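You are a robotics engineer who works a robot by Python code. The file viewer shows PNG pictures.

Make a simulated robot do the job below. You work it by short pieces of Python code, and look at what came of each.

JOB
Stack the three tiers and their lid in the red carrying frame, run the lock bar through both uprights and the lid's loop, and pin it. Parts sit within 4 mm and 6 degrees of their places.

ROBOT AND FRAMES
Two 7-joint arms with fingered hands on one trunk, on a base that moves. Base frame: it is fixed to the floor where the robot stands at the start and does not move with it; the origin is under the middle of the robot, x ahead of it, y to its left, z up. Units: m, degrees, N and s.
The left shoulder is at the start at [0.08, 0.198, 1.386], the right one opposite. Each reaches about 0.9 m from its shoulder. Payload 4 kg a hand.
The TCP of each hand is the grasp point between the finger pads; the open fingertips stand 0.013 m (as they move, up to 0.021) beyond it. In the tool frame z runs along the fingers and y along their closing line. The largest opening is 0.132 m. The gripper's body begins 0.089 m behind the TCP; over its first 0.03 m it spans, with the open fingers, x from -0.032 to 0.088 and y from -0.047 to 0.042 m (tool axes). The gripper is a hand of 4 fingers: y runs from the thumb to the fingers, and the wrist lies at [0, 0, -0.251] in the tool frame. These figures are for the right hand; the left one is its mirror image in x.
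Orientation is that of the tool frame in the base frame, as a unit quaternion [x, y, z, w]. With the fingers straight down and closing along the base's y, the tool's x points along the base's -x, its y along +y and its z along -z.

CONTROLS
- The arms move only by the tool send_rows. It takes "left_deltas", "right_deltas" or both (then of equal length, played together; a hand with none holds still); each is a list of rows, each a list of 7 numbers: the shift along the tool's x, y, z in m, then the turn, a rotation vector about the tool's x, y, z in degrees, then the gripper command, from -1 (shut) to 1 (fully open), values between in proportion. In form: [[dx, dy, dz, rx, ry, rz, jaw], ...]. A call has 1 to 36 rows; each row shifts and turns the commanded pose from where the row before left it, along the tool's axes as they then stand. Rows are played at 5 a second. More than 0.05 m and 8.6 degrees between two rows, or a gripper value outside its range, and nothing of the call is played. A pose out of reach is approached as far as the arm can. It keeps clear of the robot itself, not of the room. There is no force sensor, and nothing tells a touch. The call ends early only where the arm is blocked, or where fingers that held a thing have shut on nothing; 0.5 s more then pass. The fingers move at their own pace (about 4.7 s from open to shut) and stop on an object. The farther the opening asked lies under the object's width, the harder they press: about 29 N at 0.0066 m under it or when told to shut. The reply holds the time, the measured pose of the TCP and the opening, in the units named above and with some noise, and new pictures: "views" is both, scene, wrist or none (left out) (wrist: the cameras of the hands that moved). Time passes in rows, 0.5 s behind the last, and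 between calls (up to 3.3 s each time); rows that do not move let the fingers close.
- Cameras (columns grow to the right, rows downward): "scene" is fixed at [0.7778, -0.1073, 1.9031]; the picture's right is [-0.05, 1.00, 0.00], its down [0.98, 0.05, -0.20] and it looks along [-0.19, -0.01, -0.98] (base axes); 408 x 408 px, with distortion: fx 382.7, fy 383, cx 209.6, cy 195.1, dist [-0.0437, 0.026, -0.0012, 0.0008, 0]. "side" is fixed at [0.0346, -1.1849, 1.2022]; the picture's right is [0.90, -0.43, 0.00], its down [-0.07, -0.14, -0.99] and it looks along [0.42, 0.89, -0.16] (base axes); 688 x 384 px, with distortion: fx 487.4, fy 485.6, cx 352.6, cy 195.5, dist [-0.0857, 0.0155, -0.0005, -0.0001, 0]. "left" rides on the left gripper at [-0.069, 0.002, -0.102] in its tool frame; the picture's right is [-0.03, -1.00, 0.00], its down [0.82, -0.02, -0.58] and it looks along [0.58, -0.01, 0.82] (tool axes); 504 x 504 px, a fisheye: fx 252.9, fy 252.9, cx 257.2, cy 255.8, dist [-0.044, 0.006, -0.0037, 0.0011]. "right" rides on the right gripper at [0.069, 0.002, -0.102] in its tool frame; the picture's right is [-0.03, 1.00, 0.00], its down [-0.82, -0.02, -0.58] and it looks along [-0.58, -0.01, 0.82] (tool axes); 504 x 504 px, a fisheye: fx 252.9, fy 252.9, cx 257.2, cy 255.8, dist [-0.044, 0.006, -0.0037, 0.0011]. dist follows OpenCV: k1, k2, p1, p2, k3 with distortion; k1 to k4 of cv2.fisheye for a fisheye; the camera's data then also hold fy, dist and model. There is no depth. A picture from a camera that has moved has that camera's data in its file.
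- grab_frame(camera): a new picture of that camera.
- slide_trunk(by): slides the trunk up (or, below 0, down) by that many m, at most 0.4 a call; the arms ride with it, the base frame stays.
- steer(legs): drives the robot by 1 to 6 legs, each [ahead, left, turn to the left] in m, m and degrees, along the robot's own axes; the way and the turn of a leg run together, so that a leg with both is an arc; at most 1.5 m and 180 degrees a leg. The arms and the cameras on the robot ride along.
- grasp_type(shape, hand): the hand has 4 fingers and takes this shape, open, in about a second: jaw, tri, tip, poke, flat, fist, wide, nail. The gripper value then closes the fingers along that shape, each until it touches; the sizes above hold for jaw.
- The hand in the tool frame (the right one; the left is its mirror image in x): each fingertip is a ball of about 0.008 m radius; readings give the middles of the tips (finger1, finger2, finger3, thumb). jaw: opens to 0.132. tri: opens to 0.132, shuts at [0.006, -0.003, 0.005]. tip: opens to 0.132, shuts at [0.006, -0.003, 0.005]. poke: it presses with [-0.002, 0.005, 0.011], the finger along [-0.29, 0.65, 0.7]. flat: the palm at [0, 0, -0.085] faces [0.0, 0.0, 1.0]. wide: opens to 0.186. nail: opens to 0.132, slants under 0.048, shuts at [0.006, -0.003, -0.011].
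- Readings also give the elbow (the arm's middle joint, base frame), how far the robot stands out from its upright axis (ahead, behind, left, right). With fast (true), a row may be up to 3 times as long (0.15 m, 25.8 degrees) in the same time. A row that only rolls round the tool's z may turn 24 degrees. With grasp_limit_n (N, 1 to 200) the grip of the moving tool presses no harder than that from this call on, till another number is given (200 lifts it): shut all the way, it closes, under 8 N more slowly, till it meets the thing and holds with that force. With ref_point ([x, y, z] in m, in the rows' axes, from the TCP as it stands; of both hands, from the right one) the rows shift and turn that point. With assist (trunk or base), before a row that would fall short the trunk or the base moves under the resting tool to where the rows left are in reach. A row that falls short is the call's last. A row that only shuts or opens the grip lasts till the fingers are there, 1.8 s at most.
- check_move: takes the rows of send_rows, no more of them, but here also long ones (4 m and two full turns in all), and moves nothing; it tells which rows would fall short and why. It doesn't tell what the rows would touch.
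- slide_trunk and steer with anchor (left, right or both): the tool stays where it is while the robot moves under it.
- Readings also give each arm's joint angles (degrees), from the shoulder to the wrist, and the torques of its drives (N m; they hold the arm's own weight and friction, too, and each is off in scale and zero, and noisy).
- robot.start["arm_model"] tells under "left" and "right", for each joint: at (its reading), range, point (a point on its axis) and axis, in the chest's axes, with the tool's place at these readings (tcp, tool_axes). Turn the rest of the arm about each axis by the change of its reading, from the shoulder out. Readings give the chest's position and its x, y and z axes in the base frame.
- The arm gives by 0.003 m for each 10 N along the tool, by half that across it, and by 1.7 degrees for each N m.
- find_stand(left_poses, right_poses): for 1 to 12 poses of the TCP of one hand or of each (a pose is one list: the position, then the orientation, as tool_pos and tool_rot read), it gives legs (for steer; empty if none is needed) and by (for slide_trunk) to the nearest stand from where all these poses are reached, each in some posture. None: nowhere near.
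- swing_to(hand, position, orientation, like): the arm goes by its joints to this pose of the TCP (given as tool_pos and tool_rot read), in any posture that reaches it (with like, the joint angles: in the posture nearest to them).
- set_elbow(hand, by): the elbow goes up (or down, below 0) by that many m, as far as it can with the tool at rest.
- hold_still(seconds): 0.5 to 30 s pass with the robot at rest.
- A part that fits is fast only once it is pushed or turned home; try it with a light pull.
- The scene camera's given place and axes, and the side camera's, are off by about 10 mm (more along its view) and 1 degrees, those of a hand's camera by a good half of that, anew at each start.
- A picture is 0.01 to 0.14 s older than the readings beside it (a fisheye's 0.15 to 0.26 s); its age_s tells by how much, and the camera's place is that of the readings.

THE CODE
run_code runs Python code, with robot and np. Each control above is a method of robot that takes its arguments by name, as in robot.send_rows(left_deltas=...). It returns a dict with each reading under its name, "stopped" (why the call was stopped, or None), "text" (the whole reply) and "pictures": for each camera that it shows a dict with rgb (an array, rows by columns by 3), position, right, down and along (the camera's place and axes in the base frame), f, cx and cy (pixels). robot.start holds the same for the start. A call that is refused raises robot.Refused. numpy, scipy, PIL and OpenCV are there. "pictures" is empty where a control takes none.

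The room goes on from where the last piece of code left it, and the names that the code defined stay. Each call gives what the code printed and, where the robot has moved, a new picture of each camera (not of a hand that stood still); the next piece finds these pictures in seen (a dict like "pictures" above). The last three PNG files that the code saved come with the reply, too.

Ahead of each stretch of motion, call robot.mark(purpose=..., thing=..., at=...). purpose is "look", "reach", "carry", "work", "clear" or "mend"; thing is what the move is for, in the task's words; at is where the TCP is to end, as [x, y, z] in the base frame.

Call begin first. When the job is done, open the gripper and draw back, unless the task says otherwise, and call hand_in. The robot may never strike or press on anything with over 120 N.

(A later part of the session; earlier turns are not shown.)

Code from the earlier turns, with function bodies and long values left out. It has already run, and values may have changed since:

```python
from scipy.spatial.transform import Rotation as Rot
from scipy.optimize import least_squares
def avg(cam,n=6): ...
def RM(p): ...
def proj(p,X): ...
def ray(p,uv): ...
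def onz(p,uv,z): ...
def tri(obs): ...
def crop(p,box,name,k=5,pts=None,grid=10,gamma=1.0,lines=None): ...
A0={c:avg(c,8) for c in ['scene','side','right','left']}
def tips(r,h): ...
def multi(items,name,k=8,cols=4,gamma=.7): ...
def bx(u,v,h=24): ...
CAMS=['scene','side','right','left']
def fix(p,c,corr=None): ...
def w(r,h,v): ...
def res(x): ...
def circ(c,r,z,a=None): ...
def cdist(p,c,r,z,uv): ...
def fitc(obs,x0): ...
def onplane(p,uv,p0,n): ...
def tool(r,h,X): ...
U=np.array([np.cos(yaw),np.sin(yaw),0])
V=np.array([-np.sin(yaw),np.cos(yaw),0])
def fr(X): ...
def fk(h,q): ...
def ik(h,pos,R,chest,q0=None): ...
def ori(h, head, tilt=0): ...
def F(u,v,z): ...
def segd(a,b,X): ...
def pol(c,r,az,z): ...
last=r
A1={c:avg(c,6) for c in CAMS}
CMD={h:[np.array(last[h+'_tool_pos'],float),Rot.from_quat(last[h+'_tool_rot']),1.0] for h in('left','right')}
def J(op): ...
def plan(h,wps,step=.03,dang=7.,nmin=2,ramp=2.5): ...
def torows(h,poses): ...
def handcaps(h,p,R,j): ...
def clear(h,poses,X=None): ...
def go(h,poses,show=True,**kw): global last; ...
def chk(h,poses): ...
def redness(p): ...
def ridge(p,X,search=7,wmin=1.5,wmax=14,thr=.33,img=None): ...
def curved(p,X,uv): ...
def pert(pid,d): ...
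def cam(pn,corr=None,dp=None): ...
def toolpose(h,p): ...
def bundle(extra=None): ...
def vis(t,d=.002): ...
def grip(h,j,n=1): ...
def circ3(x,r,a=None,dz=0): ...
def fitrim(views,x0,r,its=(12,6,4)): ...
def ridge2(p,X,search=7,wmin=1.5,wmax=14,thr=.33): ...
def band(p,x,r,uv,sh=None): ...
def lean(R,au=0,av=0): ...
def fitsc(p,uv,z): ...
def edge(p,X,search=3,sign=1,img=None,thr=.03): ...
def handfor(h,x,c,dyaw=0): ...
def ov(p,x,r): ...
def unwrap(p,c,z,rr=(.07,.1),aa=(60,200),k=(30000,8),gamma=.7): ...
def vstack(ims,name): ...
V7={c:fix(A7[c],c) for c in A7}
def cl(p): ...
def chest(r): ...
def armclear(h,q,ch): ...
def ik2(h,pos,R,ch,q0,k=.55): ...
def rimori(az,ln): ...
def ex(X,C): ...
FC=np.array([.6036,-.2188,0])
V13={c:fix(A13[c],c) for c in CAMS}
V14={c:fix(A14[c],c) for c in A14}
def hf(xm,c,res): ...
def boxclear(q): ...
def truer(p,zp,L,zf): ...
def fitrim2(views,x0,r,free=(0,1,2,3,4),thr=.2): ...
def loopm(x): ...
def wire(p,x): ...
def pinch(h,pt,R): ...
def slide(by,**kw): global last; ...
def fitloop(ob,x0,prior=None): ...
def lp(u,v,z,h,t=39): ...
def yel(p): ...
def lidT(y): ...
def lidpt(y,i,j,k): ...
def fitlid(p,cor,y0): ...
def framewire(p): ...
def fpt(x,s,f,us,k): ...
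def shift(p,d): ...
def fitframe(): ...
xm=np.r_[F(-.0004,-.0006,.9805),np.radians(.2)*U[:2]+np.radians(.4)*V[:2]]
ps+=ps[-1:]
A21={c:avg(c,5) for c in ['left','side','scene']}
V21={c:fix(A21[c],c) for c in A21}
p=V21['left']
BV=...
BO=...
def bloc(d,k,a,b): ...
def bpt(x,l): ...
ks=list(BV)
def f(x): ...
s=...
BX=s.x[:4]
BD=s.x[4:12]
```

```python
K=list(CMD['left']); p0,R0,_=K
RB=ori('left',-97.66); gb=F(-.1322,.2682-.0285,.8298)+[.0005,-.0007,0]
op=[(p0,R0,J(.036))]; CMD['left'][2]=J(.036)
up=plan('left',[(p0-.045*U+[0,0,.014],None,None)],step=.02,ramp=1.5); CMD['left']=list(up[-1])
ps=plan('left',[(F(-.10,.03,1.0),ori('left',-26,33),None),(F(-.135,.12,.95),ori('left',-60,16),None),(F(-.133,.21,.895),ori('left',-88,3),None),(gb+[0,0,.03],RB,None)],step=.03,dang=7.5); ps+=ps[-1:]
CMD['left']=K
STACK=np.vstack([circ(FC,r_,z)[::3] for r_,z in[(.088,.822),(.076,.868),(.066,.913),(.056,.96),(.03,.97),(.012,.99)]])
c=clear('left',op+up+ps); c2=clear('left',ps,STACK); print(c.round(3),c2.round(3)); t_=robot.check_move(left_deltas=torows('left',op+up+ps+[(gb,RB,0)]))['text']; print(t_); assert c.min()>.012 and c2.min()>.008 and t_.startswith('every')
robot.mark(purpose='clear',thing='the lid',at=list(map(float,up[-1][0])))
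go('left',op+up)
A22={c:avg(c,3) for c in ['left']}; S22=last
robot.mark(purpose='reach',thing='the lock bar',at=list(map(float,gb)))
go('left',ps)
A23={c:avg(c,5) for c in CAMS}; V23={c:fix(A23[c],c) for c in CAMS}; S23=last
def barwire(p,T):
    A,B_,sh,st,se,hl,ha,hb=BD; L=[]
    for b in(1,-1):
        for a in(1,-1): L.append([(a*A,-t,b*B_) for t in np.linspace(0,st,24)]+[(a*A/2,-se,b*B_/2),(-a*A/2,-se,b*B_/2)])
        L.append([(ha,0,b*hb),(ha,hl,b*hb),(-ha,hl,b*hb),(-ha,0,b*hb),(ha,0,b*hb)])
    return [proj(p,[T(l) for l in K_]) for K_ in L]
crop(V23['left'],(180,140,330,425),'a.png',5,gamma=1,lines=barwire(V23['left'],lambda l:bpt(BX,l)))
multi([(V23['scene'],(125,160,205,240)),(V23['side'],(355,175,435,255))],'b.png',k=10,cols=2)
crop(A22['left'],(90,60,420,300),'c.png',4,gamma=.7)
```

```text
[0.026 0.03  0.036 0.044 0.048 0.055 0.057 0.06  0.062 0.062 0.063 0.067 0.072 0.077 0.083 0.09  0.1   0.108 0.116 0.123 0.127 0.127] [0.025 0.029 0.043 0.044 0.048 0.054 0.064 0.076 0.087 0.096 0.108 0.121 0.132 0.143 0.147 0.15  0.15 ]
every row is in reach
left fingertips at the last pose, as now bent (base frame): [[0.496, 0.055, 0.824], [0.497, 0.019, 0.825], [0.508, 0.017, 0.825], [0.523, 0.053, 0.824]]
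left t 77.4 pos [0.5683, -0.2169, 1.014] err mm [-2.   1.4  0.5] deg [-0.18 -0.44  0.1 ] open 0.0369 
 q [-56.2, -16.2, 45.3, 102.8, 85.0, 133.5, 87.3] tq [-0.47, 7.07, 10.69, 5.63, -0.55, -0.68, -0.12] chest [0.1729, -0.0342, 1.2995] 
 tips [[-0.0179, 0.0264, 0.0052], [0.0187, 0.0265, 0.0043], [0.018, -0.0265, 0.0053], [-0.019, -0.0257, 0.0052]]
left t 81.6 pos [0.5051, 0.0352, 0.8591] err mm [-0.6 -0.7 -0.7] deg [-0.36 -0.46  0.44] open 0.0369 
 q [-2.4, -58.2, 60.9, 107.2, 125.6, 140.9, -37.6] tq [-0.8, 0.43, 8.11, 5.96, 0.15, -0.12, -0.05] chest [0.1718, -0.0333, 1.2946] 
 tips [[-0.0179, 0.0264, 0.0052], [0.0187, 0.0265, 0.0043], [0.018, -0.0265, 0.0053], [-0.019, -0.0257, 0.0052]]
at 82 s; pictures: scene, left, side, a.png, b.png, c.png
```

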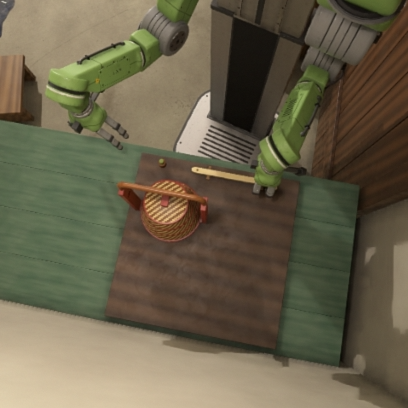

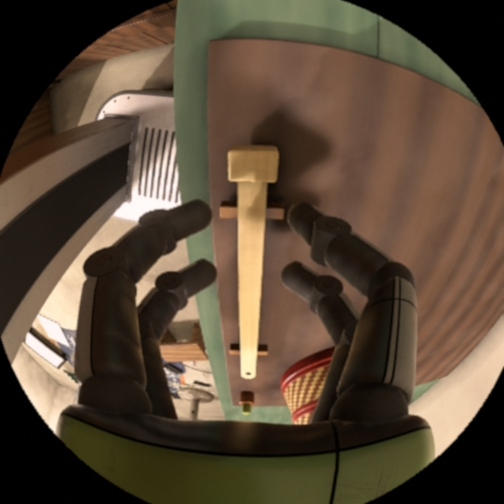

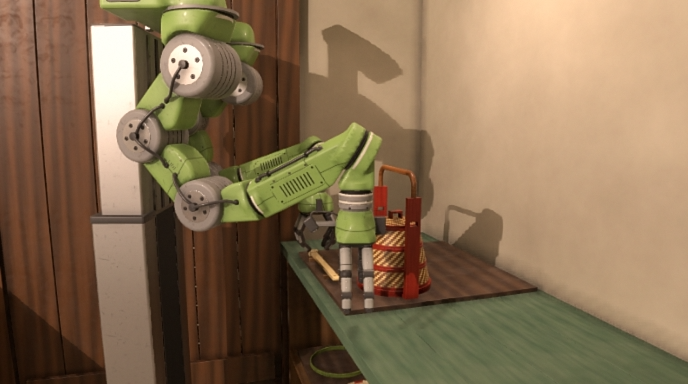

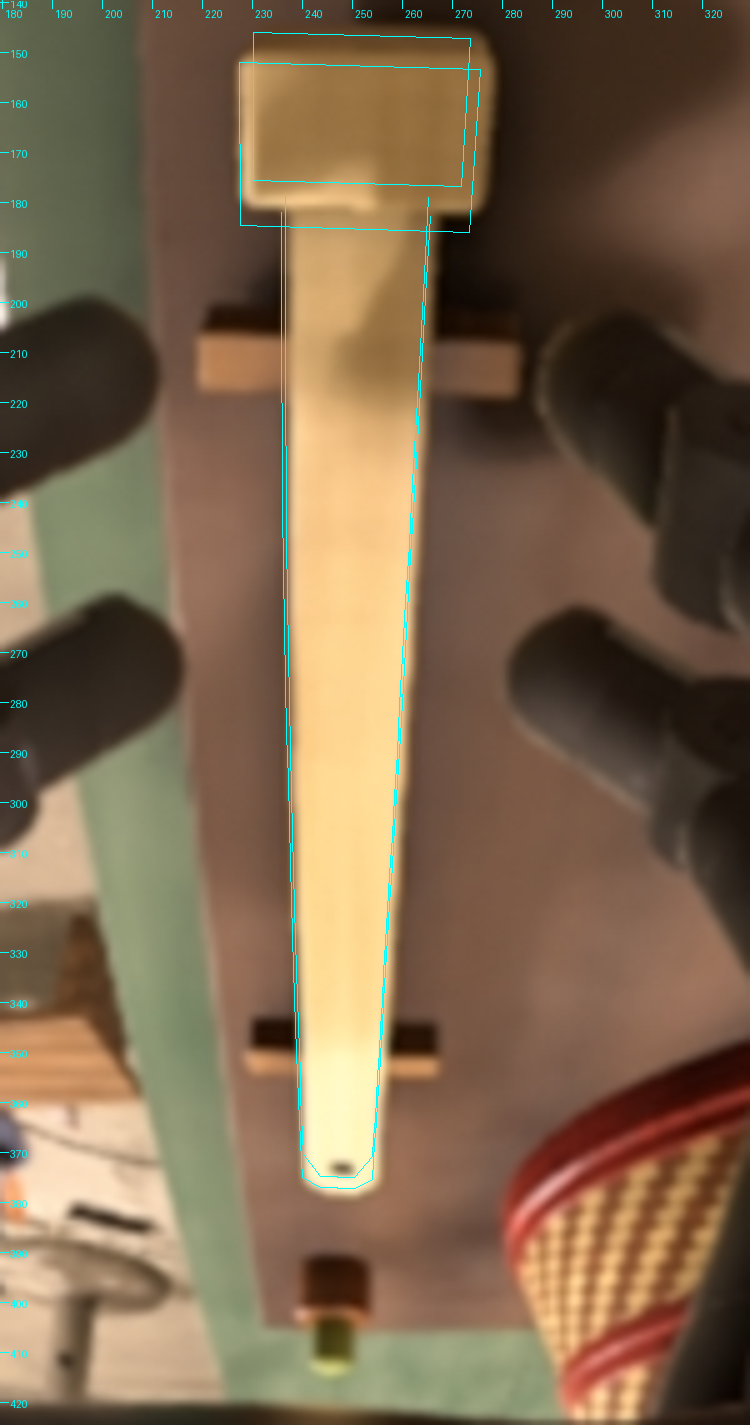

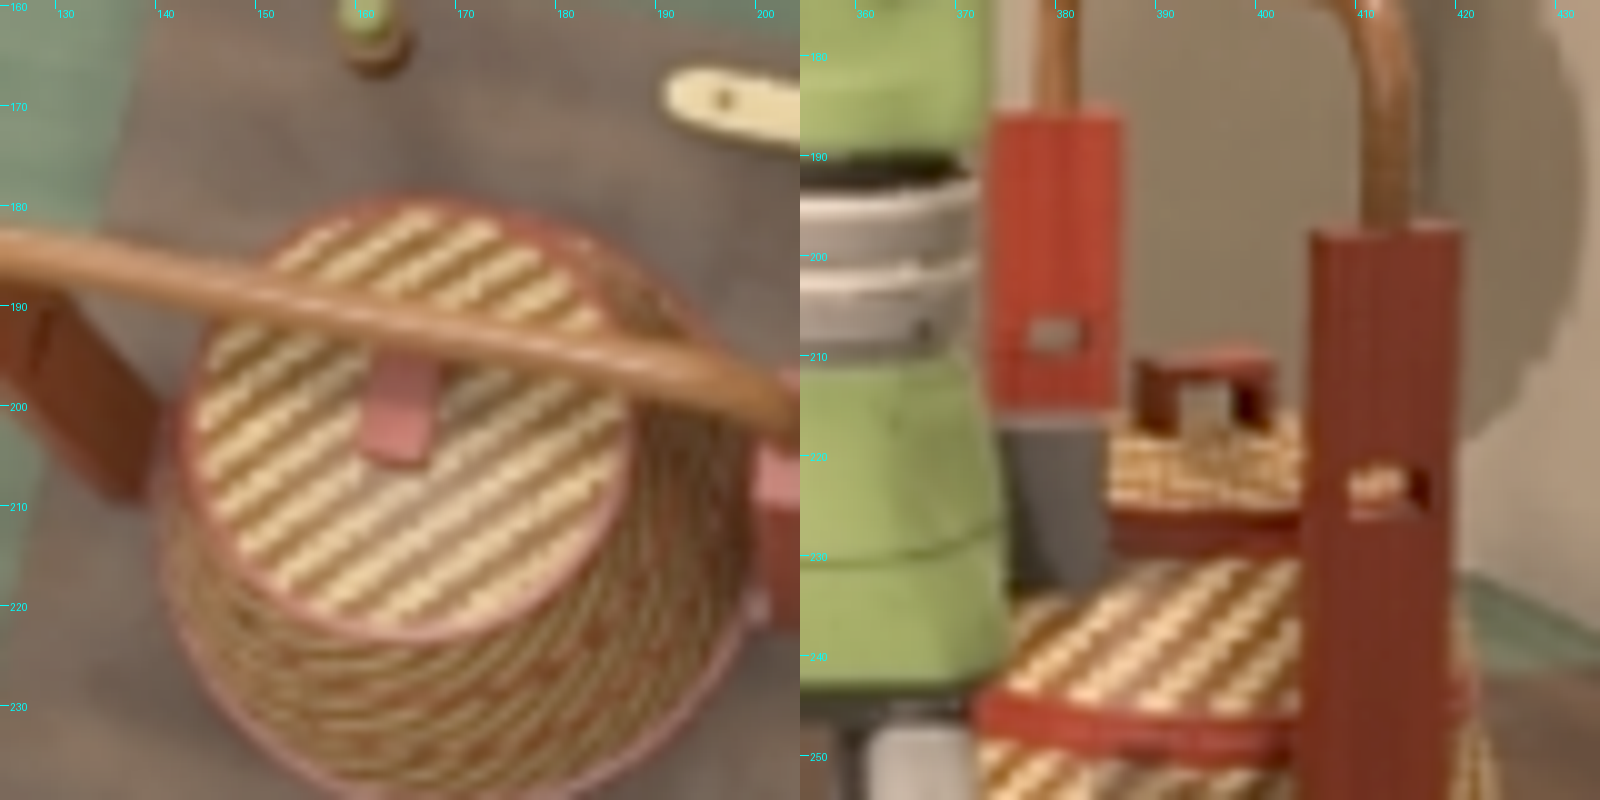

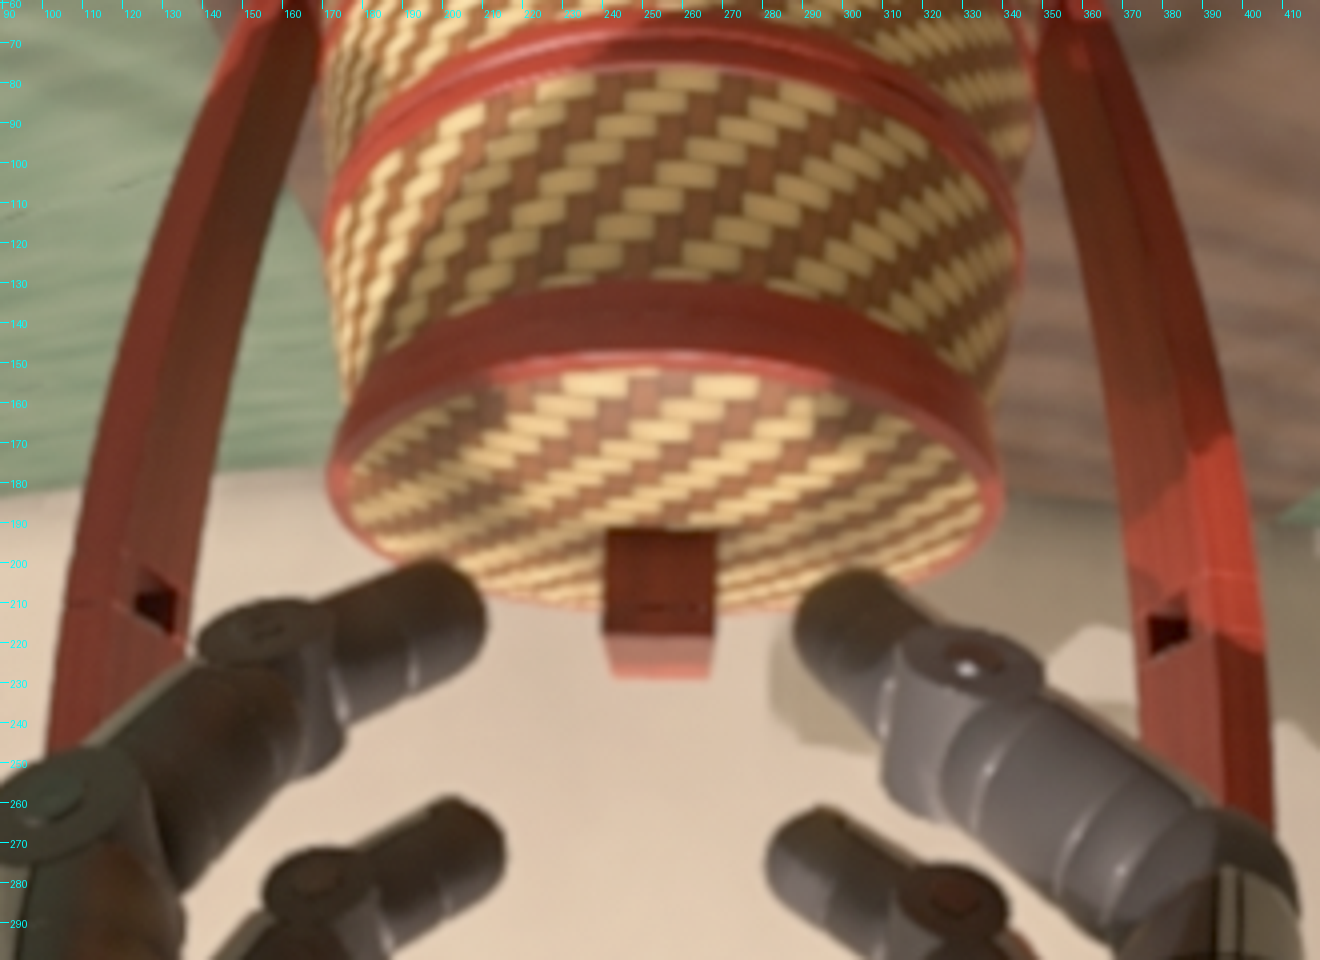

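```python
p=V23['left']
print('head',fr(onz(p,[(227.5,181),(276.3,182),(227.5,151),(278,152)],.8318)),'rest',fr(onz(p,[(219,206),(283.5,207.5),(219,217.5),(283.5,219)],.8212)),'rest foot',fr(onz(p,[(221,200.8),(281.5,202)],.8078)),'hole',fr(onz(p,[(247.8,373.2)],.828)),sep='\n')
print(fr(tips(last,'left')),fr(CMD['left'][0]))
BV['23']=p; BO+=[('23','hole',0,1,(247.8,373.2)),('23','hi',-1,1,(227.5,181)),('23','hi',1,1,(276.3,182)),('23','ho',-1,1,(227.5,151)),('23','ho',1,1,(278,152)),('23','ho',-1,-1,(230,145.3)),('23','ho',1,-1,(276,146))]
ks=list(BV); s=least_squares(f,np.r_[BX,BD,np.zeros(6*len(ks))],x_scale=.001,loss='soft_l1'); print(s.x[:4],s.x[4:12],s.fun.std(),s.x[-6:]); BX=s.x[:4];BD=s.x[4:12]
```

```text
head
[[-0.1447  0.2701  0.8318]
 [-0.1184  0.2704  0.8318]
 [-0.1446  0.287   0.8318]
 [-0.1187  0.2873  0.8318]]
rest
[[-0.1512  0.2497  0.8212]
 [-0.1118  0.25    0.8212]
 [-0.1515  0.2417  0.8212]
 [-0.111   0.242   0.8212]]
rest foot
[[-0.1517  0.2472  0.8078]
 [-0.1116  0.2476  0.8078]]
hole
[[-0.1308  0.0483  0.828 ]]
[[-0.1586  0.2559  0.8536]
 [-0.1583  0.2193  0.8547]
 [-0.1053  0.2205  0.8541]
 [-0.1065  0.2575  0.854 ]] [[-0.1316  0.2391  0.8598]]
[-0.1323  0.2699  0.8247  0.0033] [0.0082 0.0033 0.2192 0.2274 0.2363 0.0167 0.0126 0.0077] 0.6190512541281802 [-0.0007 -0.001  -0.0017 -0.      0.0002 -0.0004]
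at 82 s; pictures: none, as the robot has not moved
```

```python
RB=lean(ori('left',-97.9),.25,.4); gb=F(-.1313,.2427,.8306)
ps=plan('left',[(gb,RB,J(.032))],step=.012); ps+=ps[-1:]
go('left',ps)
A24={c:avg(c,4) for c in ['left','side']}; V24={c:fix(A24[c],c) for c in A24}
print(fr(tips(last,'left')))
crop(V24['left'],(180,140,330,425),'a.png',5,gamma=.8,lines=barwire(V24['left'],lambda l:bpt(BX,l)))
crop(V24['side'],(290,225,345,285),'b.png',14,gamma=.7,pts=proj(V24['side'],tips(last,'left')))
```

```text
left t 82.9 pos [0.5061, 0.0403, 0.8288] err mm [-0.4  0.8 -1.8] deg [-0.12 -0.05  0.03] open 0.0322 
 q [-1.7, -54.7, 55.1, 105.9, 129.1, 135.6, -35.1] tq [-0.25, 0.19, 7.92, 6.43, 0.14, -0.13, -0.07] chest [0.172, -0.0333, 1.2946] 
 tips [[-0.0188, 0.0241, 0.0054], [0.0176, 0.0236, 0.0051], [0.0178, -0.0233, 0.0047], [-0.0192, -0.0247, 0.0052]]
[[-0.1559  0.2623  0.8236]
 [-0.1554  0.2259  0.8238]
 [-0.1085  0.2257  0.8239]
 [-0.1071  0.2627  0.8235]]
at 83 s; pictures: scene, left, side, a.png, b.png
```

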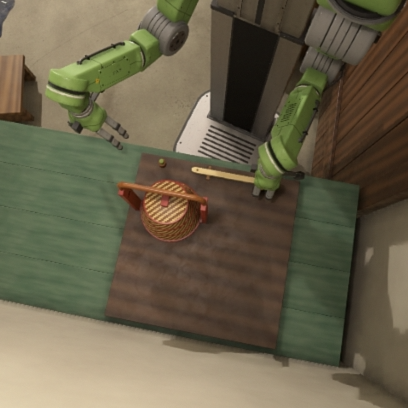

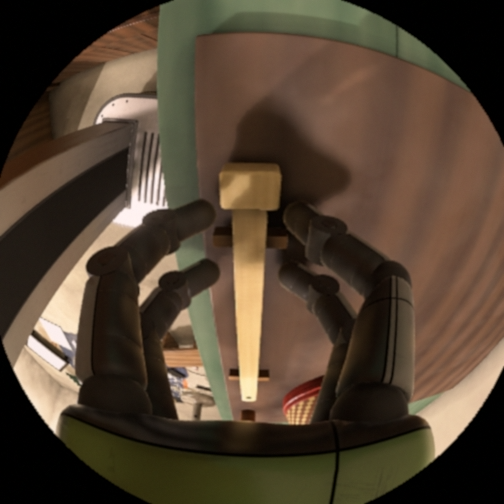

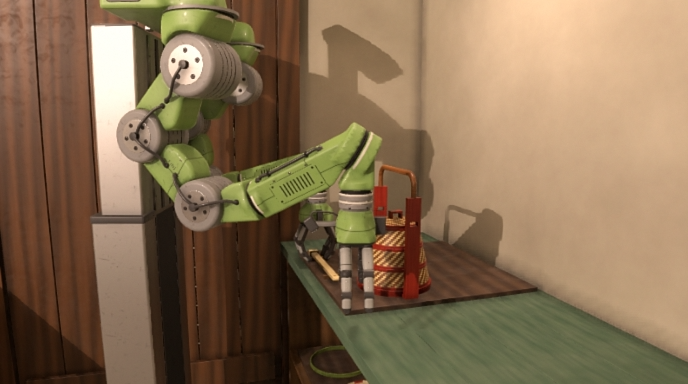

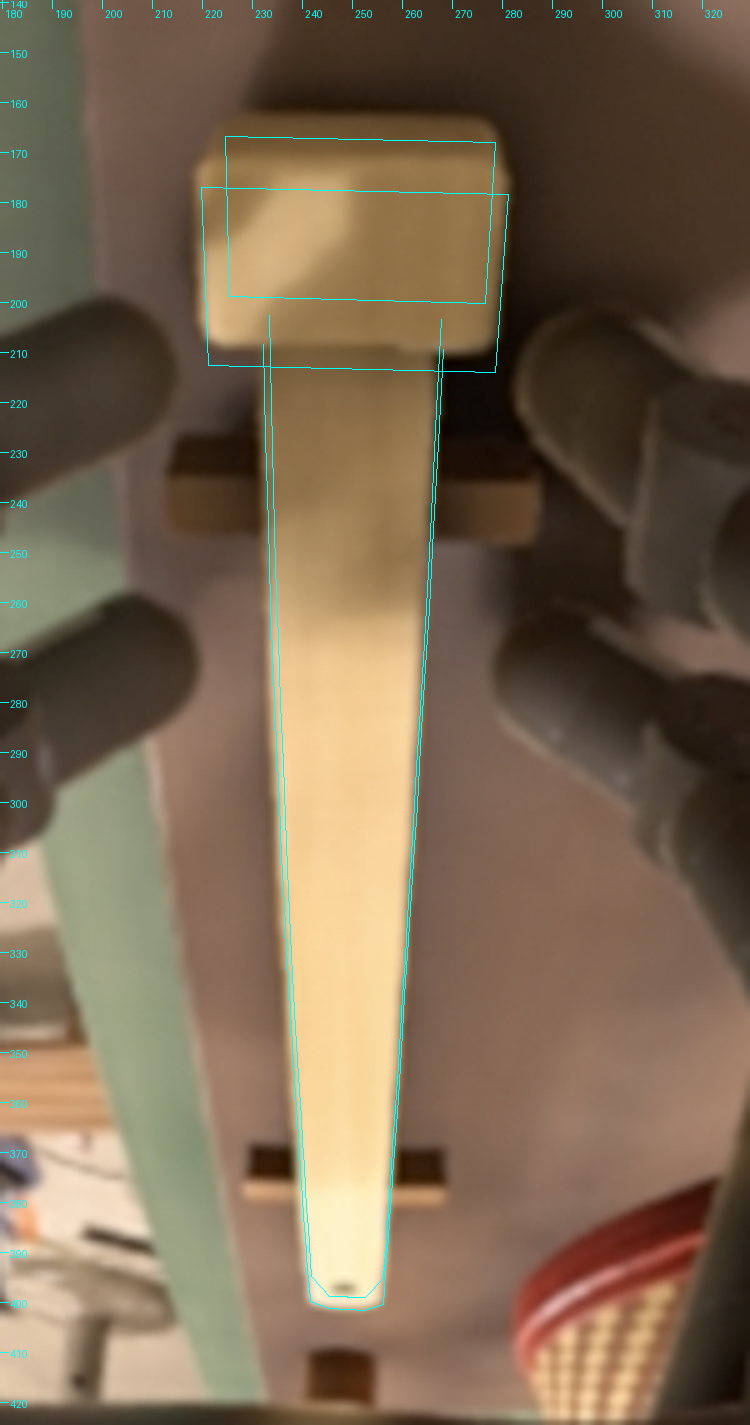

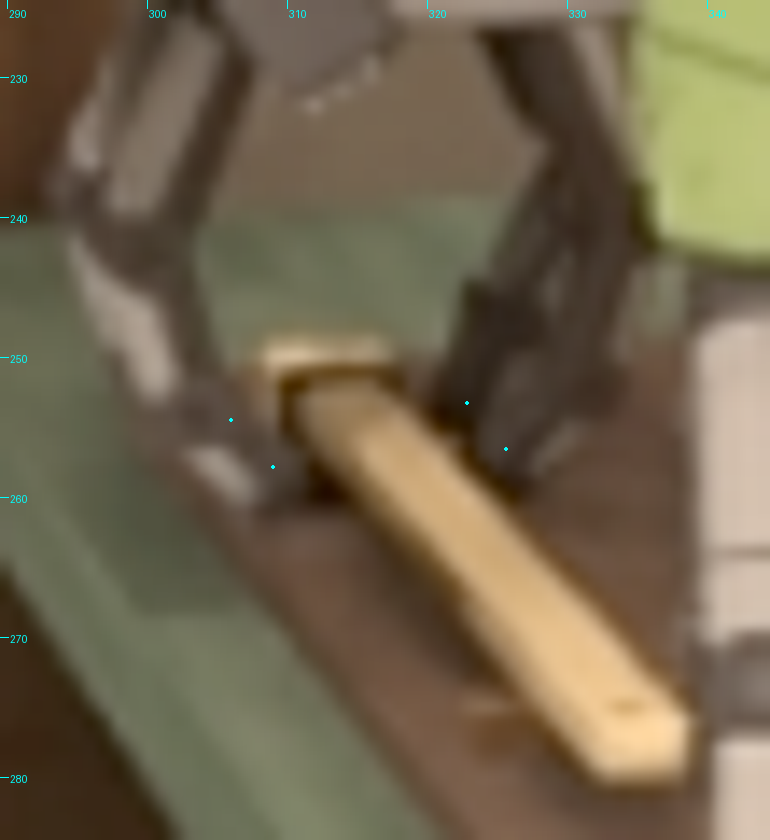

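```python
gb2=gb+[0,0,.001]
go('left',[(gb2,RB,J(.026)),(gb2,RB,-1.)],grasp_limit_n=25)
A25={c:avg(c,4) for c in ['left','side']}; V25={c:fix(A25[c],c) for c in A25}
multi([(V24['left'],(190,150,310,415)),(V25['left'],(190,150,310,415))],'a.png',k=5,cols=2,gamma=.8)
multi([(V24['side'],(290,235,345,285)),(V25['side'],(290,235,345,285))],'b.png',k=13,cols=2,gamma=.8)
```

```text
left t 84.7 pos [0.5044, 0.0403, 0.8306] err mm [-2.1  0.8 -1. ] deg [-0.12 -0.05  0.03] open 0.0134 
 q [-1.9, -54.8, 55.2, 106.0, 129.0, 135.7, -35.0] tq [-0.6, 0.13, 8.32, 6.33, 0.08, -0.02, -0.09] chest [0.1719, -0.0333, 1.2946] 
 tips [[-0.0179, 0.0132, 0.0038], [0.0184, 0.0133, 0.0033], [0.0186, -0.0134, 0.0043], [-0.02, -0.0133, 0.0044]]
at 85 s; pictures: scene, left, side, a.png, b.png
```

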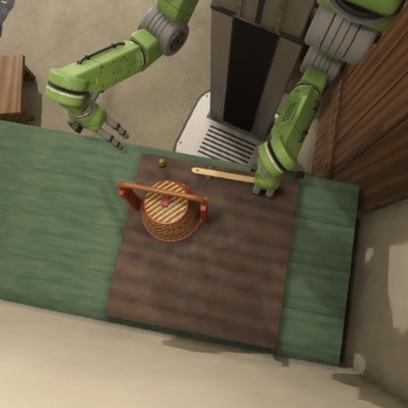

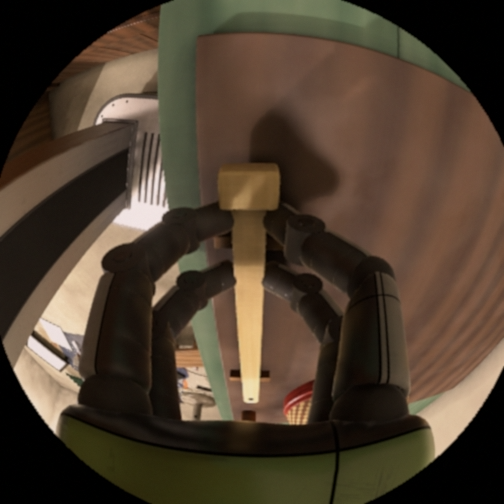

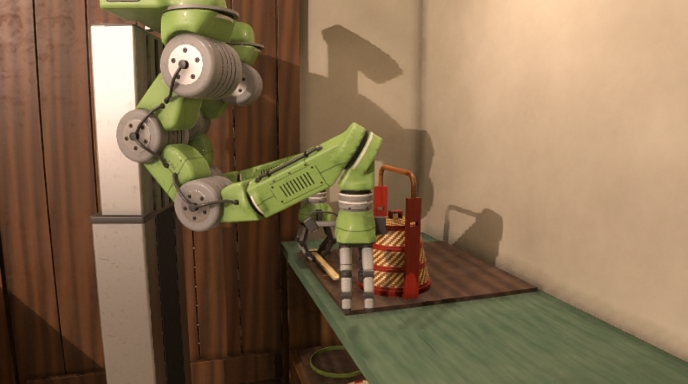

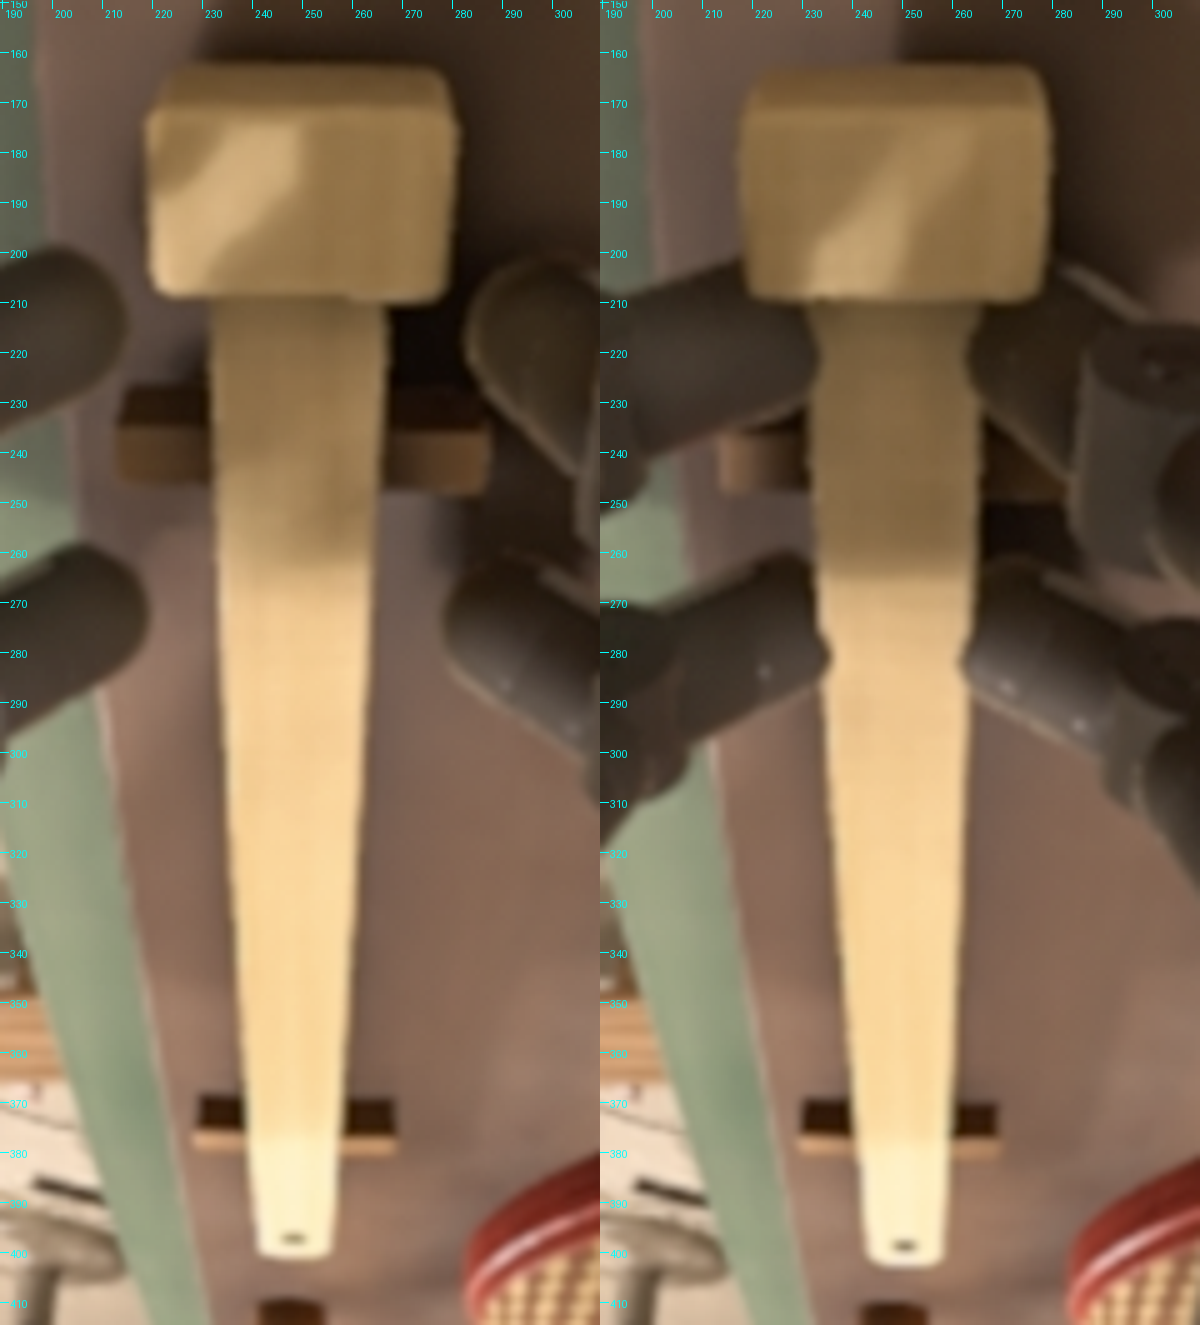

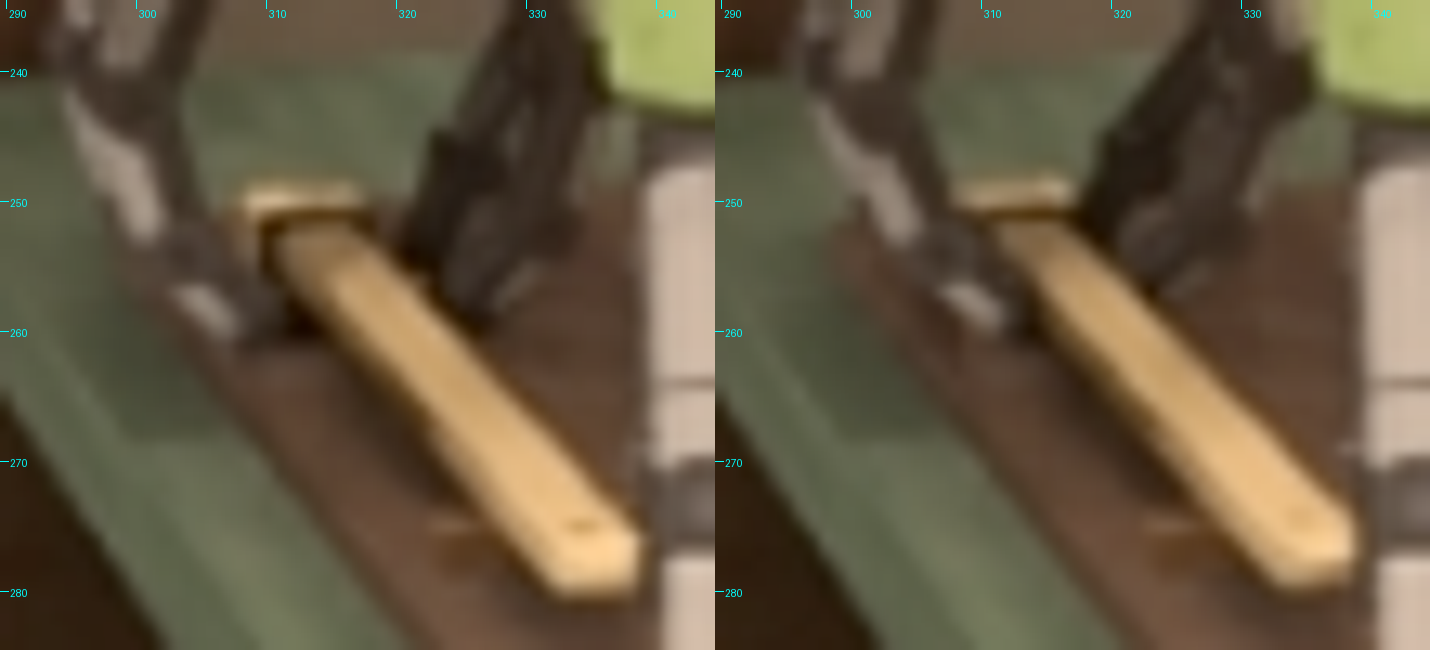

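```python
robot.mark(purpose='carry',thing='the lock bar',at=list(map(float,F(-.002,.325,.985))))
slide(.12)
CMD['right'][0][2]-=.005
Rb=Rot.from_euler('z',0.1,degrees=True)*RB
ps=plan('left',[(F(-.10,.30,.972),None,None),(F(-.045,.327,.983),Rb,None),(F(-.0012,.328,.9845),Rb,None)],step=.022); ps+=ps[-1:]
t_=robot.check_move(left_deltas=torows('left',ps+[(F(0,.25,.985),Rb,-1),(F(0,.165,.985),Rb,-1)]))['text']; print(t_); assert t_.startswith('every') and last['left_opening']>.01
go('left',ps)
A26={c:avg(c,6) for c in CAMS}; V26={c:fix(A26[c],c) for c in CAMS}; S26=last
multi([(V25['left'],(200,150,300,425)),(V26['left'],(200,150,300,425))],'a.png',k=5,cols=2,gamma=.8)
multi([(V26['scene'],(185,180,245,230)),(V26['left'],(220,375,280,425))],'b.png',k=13,cols=2,gamma=.8)
```

```text
None 0.12090000000000001 [-0.828, 0.012]
left [0.5039, 0.0395, 0.9506] [-2.6  0.  -1. ]
right [0.3969, -0.4336, 1.0167] [-1.9  0.2  1.6]
every row is in reach
left fingertips at the last pose, as now bent (base frame): [[0.614, -0.036, 0.981], [0.609, -0.071, 0.981], [0.635, -0.075, 0.981], [0.64, -0.038, 0.981]]
STOPPED stopped in row 1 (right hand): the arm was blocked (arm near the robot's body); the commanded pose is now the measured one
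time_s: 87.4
left_tool_pos: [0.5039, 0.0395, 0.9507]
left_tool_rot: [-0.658, 0.753, 0.002, 0.0]
left_opening: 0.0141
left_shape: jaw
left_fingertips: [[-0.0179, 0.0132, 0.0038], [0.0184, 0.0133, 0.0033], [0.0186, -0.0134, 0.0043], [-0.02, -0.0133, 0.0044]]
left_joint angles: [-1.9, -54.8, 55.0, 106.1, 129.1, 135.5, -34.8]
left_joint torques: [-0.49, 0.21, 8.21, 6.22, 0.1, -0.04, -0.07]
left_elbow: [0.2291, 0.1605, 1.1514]
right_tool_pos: [0.397, -0.4335, 1.0169]
right_tool_rot: [0.19, 0.982, 0.0, 0.0]
right_opening: 0.1319
right_shape: jaw
right_fingertips: [[0.0185, 0.0749, 0.0046], [-0.0184, 0.0738, 0.0043], [-0.018, -0.0746, 0.0055], [0.0181, -0.074, 0.0042]]
right_joint angles: [17.7, -42.4, 72.6, 86.3, 111.0, 158.3, 3.3]
right_joint torques: [0.18, 4.01, 10.08, 5.5, -0.04, 0.02, -0.09]
right_elbow: [0.1727, -0.2465, 1.1645]
left joints allow a turn about the tool's z of: [140.0, -230.0]
trunk travel left (down, up): [-0.825, 0.015]
robot x, y, heading: [0.1676, -0.0355, -21.7]
stands out: [0.407, 0.275, 0.285, 0.369]
chest position: [0.1723, -0.0331, 1.4154]
chest axes: [[0.9278, -0.3731, -0.0005], [0.3731, 0.9278, 0.0001], [0.0004, -0.0003, 1.0]]
stopped in row 1 (right hand): the arm was blocked (arm near the robot's body); the commanded pose is now the measured one
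at 87 s; pictures: scene, right, left, side, a.png, b.png
```

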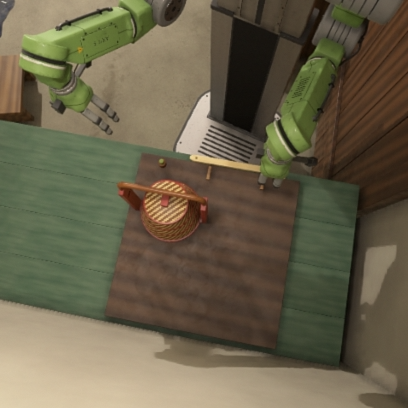

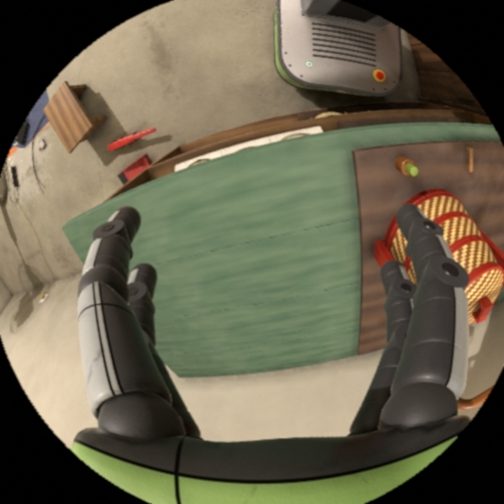

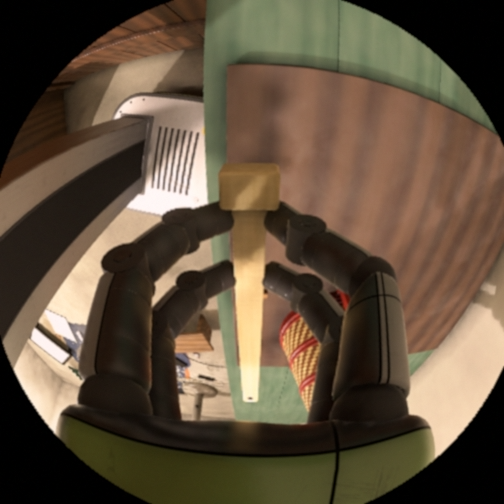

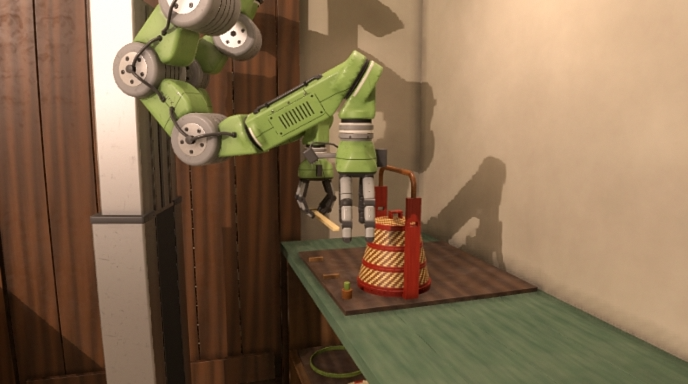

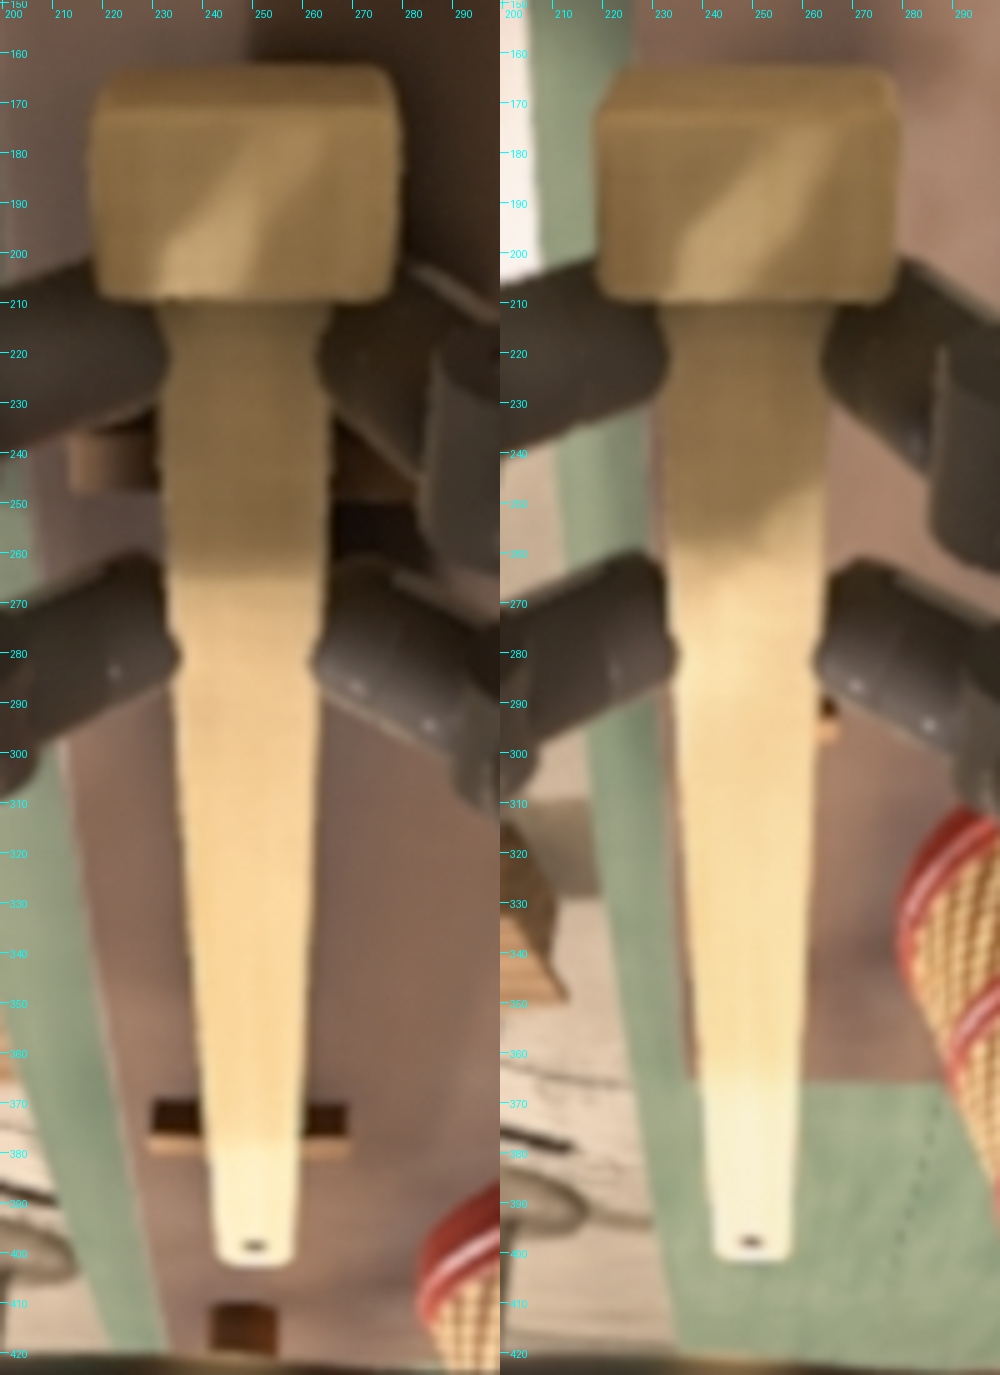

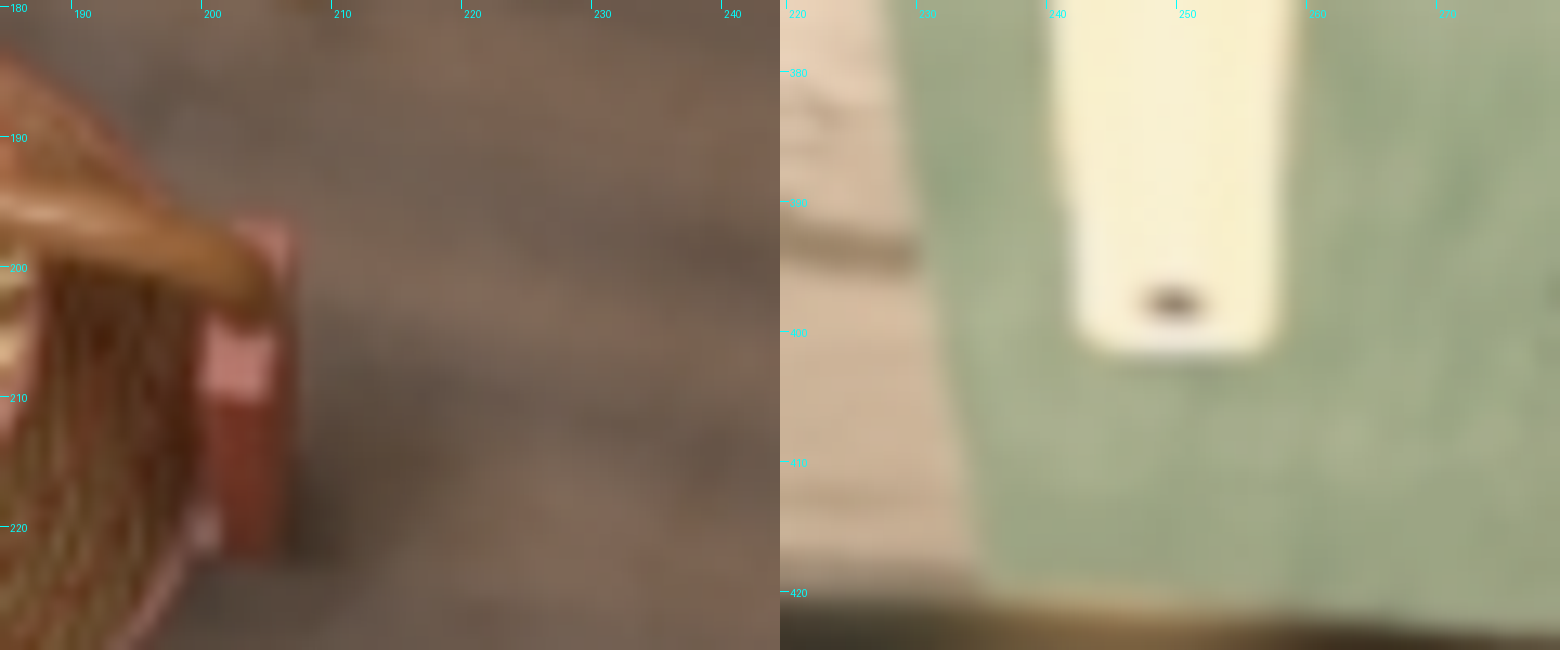

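```python
CMD['left']=[np.array(last['left_tool_pos'],float),Rot.from_rotvec(np.radians([-.12,-.05,.03]))*RB,-1.]
CMD['right']=[np.array(last['right_tool_pos'],float),Rot.from_quat(last['right_tool_rot']),1.]
print(np.degrees((Rot.from_quat(last['left_tool_rot'])*CMD['left'][1].inv()).as_rotvec()))
PB=np.array([-.018,0,.005]); PINP=np.array([.4637,-.2566,.839])
RP=ori('right',45,17); gp=PINP-RP.apply(PB)
pr=plan('right',[([.425,-.345,.975],RP,J(.06))],step=.02,dang=7.5)
pl=plan('left',[(F(-.10,.30,.972),None,None),(F(-.045,.327,.983),Rb,None),(F(-.0012,.328,.984),Rb,None)],step=.02)
n=max(len(pr),len(pl))+1; pr+=pr[-1:]*(n-len(pr)); pl+=pl[-1:]*(n-len(pl))
print(n,robot.check_move(left_deltas=torows('left',pl),right_deltas=torows('right',pr))['text'])
RI=ori('right',82.6,17)
chk('right',pr+[(gp+[0,0,.04],RP,0),(gp,RP,0),(gp+[0,0,.05],RP,0),(F(-.07,-.14,1.0),ori('right',65,17),0),(F(0,-.1156,1.025)-RI.apply(PB),RI,0),(F(0,-.1156,.99)-RI.apply(PB),RI,0)])
print(clear('right',pr).min())
```

```text
[-0.0085 -0.1622  0.1664]
12 every row is in reach
left fingertips at the last pose, as now bent (base frame): [[0.637, 0.126, 0.98], [0.632, 0.09, 0.98], [0.658, 0.087, 0.98], [0.663, 0.123, 0.98]]
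right fingertips at the last pose, as now bent (base frame): [[0.362, -0.302, 0.965], [0.386, -0.278, 0.976], [0.491, -0.383, 0.975], [0.466, -0.407, 0.965]]
18 every row is in reach
right fingertips at the last pose, as now bent (base frame): [[0.51, -0.357, 0.979], [0.515, -0.322, 0.99], [0.661, -0.342, 0.99], [0.657, -0.376, 0.979]]
0.10423825772805992
at 87 s; pictures: scene, side
```

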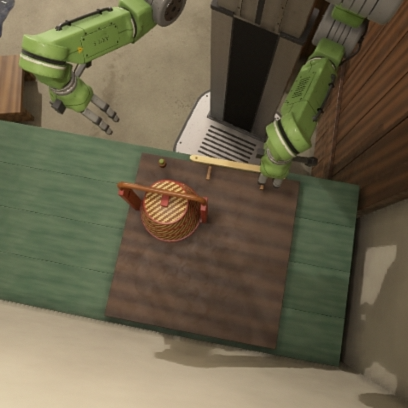

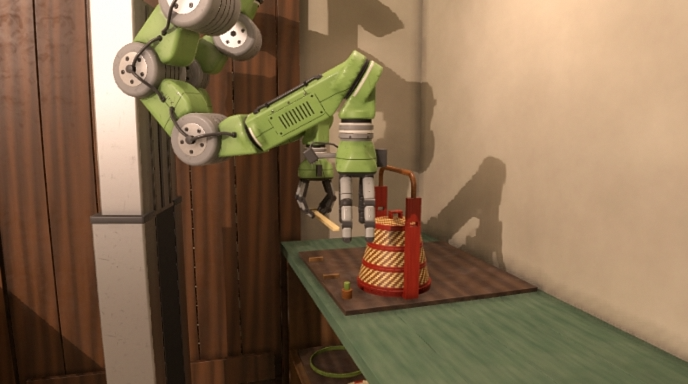

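```python
RP=ori('right',55,17)
pr=plan('right',[([.472,-.315,.968],RP,J(.06))],step=.02,dang=8)
pl=plan('left',[(F(-.10,.30,.972),None,None),(F(-.045,.327,.983),Rb,None),(F(-.0012,.328,.984),Rb,None)],step=.017)
n=max(len(pr),len(pl))+1; pr+=pr[-1:]*(n-len(pr)); pl+=pl[-1:]*(n-len(pl))
t_=robot.check_move(left_deltas=torows('left',pl),right_deltas=torows('right',pr))['text']; print(n,t_,clear('right',pr).min(),clear('right',pr,STACK).min()); assert t_.startswith('every') and clear('right',pr).min()>.03
def go2(pl,pr,**kw):
    global last
    last=robot.send_rows(left_deltas=torows('left',pl),right_deltas=torows('right',pr),**kw)
    if last['stopped']: print(last['text']); return
    for h,q in(('left',pl),('right',pr)):
        CMD[h]=list(q[-1]); print(h,last[h+'_tool_pos'],((np.array(last[h+'_tool_pos'])-CMD[h][0])*1000).round(1),np.degrees((Rot.from_quat(last[h+'_tool_rot'])*CMD[h][1].inv()).as_rotvec()).round(2),last[h+'_opening'],last[h+'_joint angles'],last[h+'_joint torques'])
    print(last['chest position'])
robot.mark(purpose='carry',thing='the lock bar',at=list(map(float,pl[-1][0])))
go2(pl,pr)
A26={c:avg(c,6) for c in CAMS}; V26={c:fix(A26[c],c) for c in CAMS}; S26=last
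multi([(V25['left'],(200,150,300,425)),(V26['left'],(200,150,300,425))],'a.png',k=5,cols=2,gamma=.8)
multi([(V26['scene'],(185,180,245,230)),(V26['left'],(220,375,280,425))],'b.png',k=13,cols=2,gamma=.8)
```

```text
14 every row is in reach
left fingertips at the last pose, as now bent (base frame): [[0.637, 0.126, 0.98], [0.632, 0.09, 0.98], [0.658, 0.087, 0.98], [0.663, 0.123, 0.98]]
right fingertips at the last pose, as now bent (base frame): [[0.402, -0.284, 0.958], [0.422, -0.256, 0.968], [0.543, -0.341, 0.968], [0.524, -0.369, 0.958]] 0.04923113311528119 0.07043124968479697
time_s: 88.4
left_tool_pos: [0.5096, 0.048, 0.9539]
left_tool_rot: [-0.656, 0.754, 0.003, -0.001]
left_opening: 0.0141
left_shape: jaw
left_fingertips: [[-0.0179, 0.0132, 0.0038], [0.0184, 0.0133, 0.0033], [0.0186, -0.0134, 0.0043], [-0.02, -0.0133, 0.0044]]
left_joint angles: [0.9, -55.4, 56.2, 105.8, 128.6, 136.2, -38.1]
left_joint torques: [-0.15, 0.01, 8.38, 6.2, 0.13, -0.01, -0.1]
left_elbow: [0.2299, 0.1541, 1.1531]
right_tool_pos: [0.4016, -0.4244, 1.0149]
right_tool_rot: [0.148, 0.989, 0.005, 0.008]
right_opening: 0.0712
right_shape: jaw
right_fingertips: [[0.0181, 0.0384, 0.01], [-0.0184, 0.0381, 0.0089], [-0.018, -0.0383, 0.0088], [0.0179, -0.0478, 0.0093]]
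right_joint angles: [16.8, -42.4, 71.0, 88.0, 113.4, 156.8, 1.2]
right_joint torques: [-0.07, 3.52, 10.17, 5.76, -0.09, 0.06, -0.12]
right_elbow: [0.1732, -0.2437, 1.1624]
left joints allow a turn about the tool's z of: [140.0, -230.0]
right joints allow a turn about the tool's z of: [170.0, 0.0]
trunk travel left (down, up): [-0.825, 0.015]
robot x, y, heading: [0.1676, -0.0355, -21.7]
stands out: [0.406, 0.275, 0.295, 0.349]
chest position: [0.1725, -0.0333, 1.4154]
chest axes: [[0.9278, -0.3731, -0.0007], [0.3731, 0.9278, 0.0002], [0.0006, -0.0004, 1.0]]
stopped in row 3 (right hand): the arm was blocked (arm near the robot's body); the commanded pose is now the measured one
at 89 s; pictures: scene, right, left, side, a.png, b.png
```

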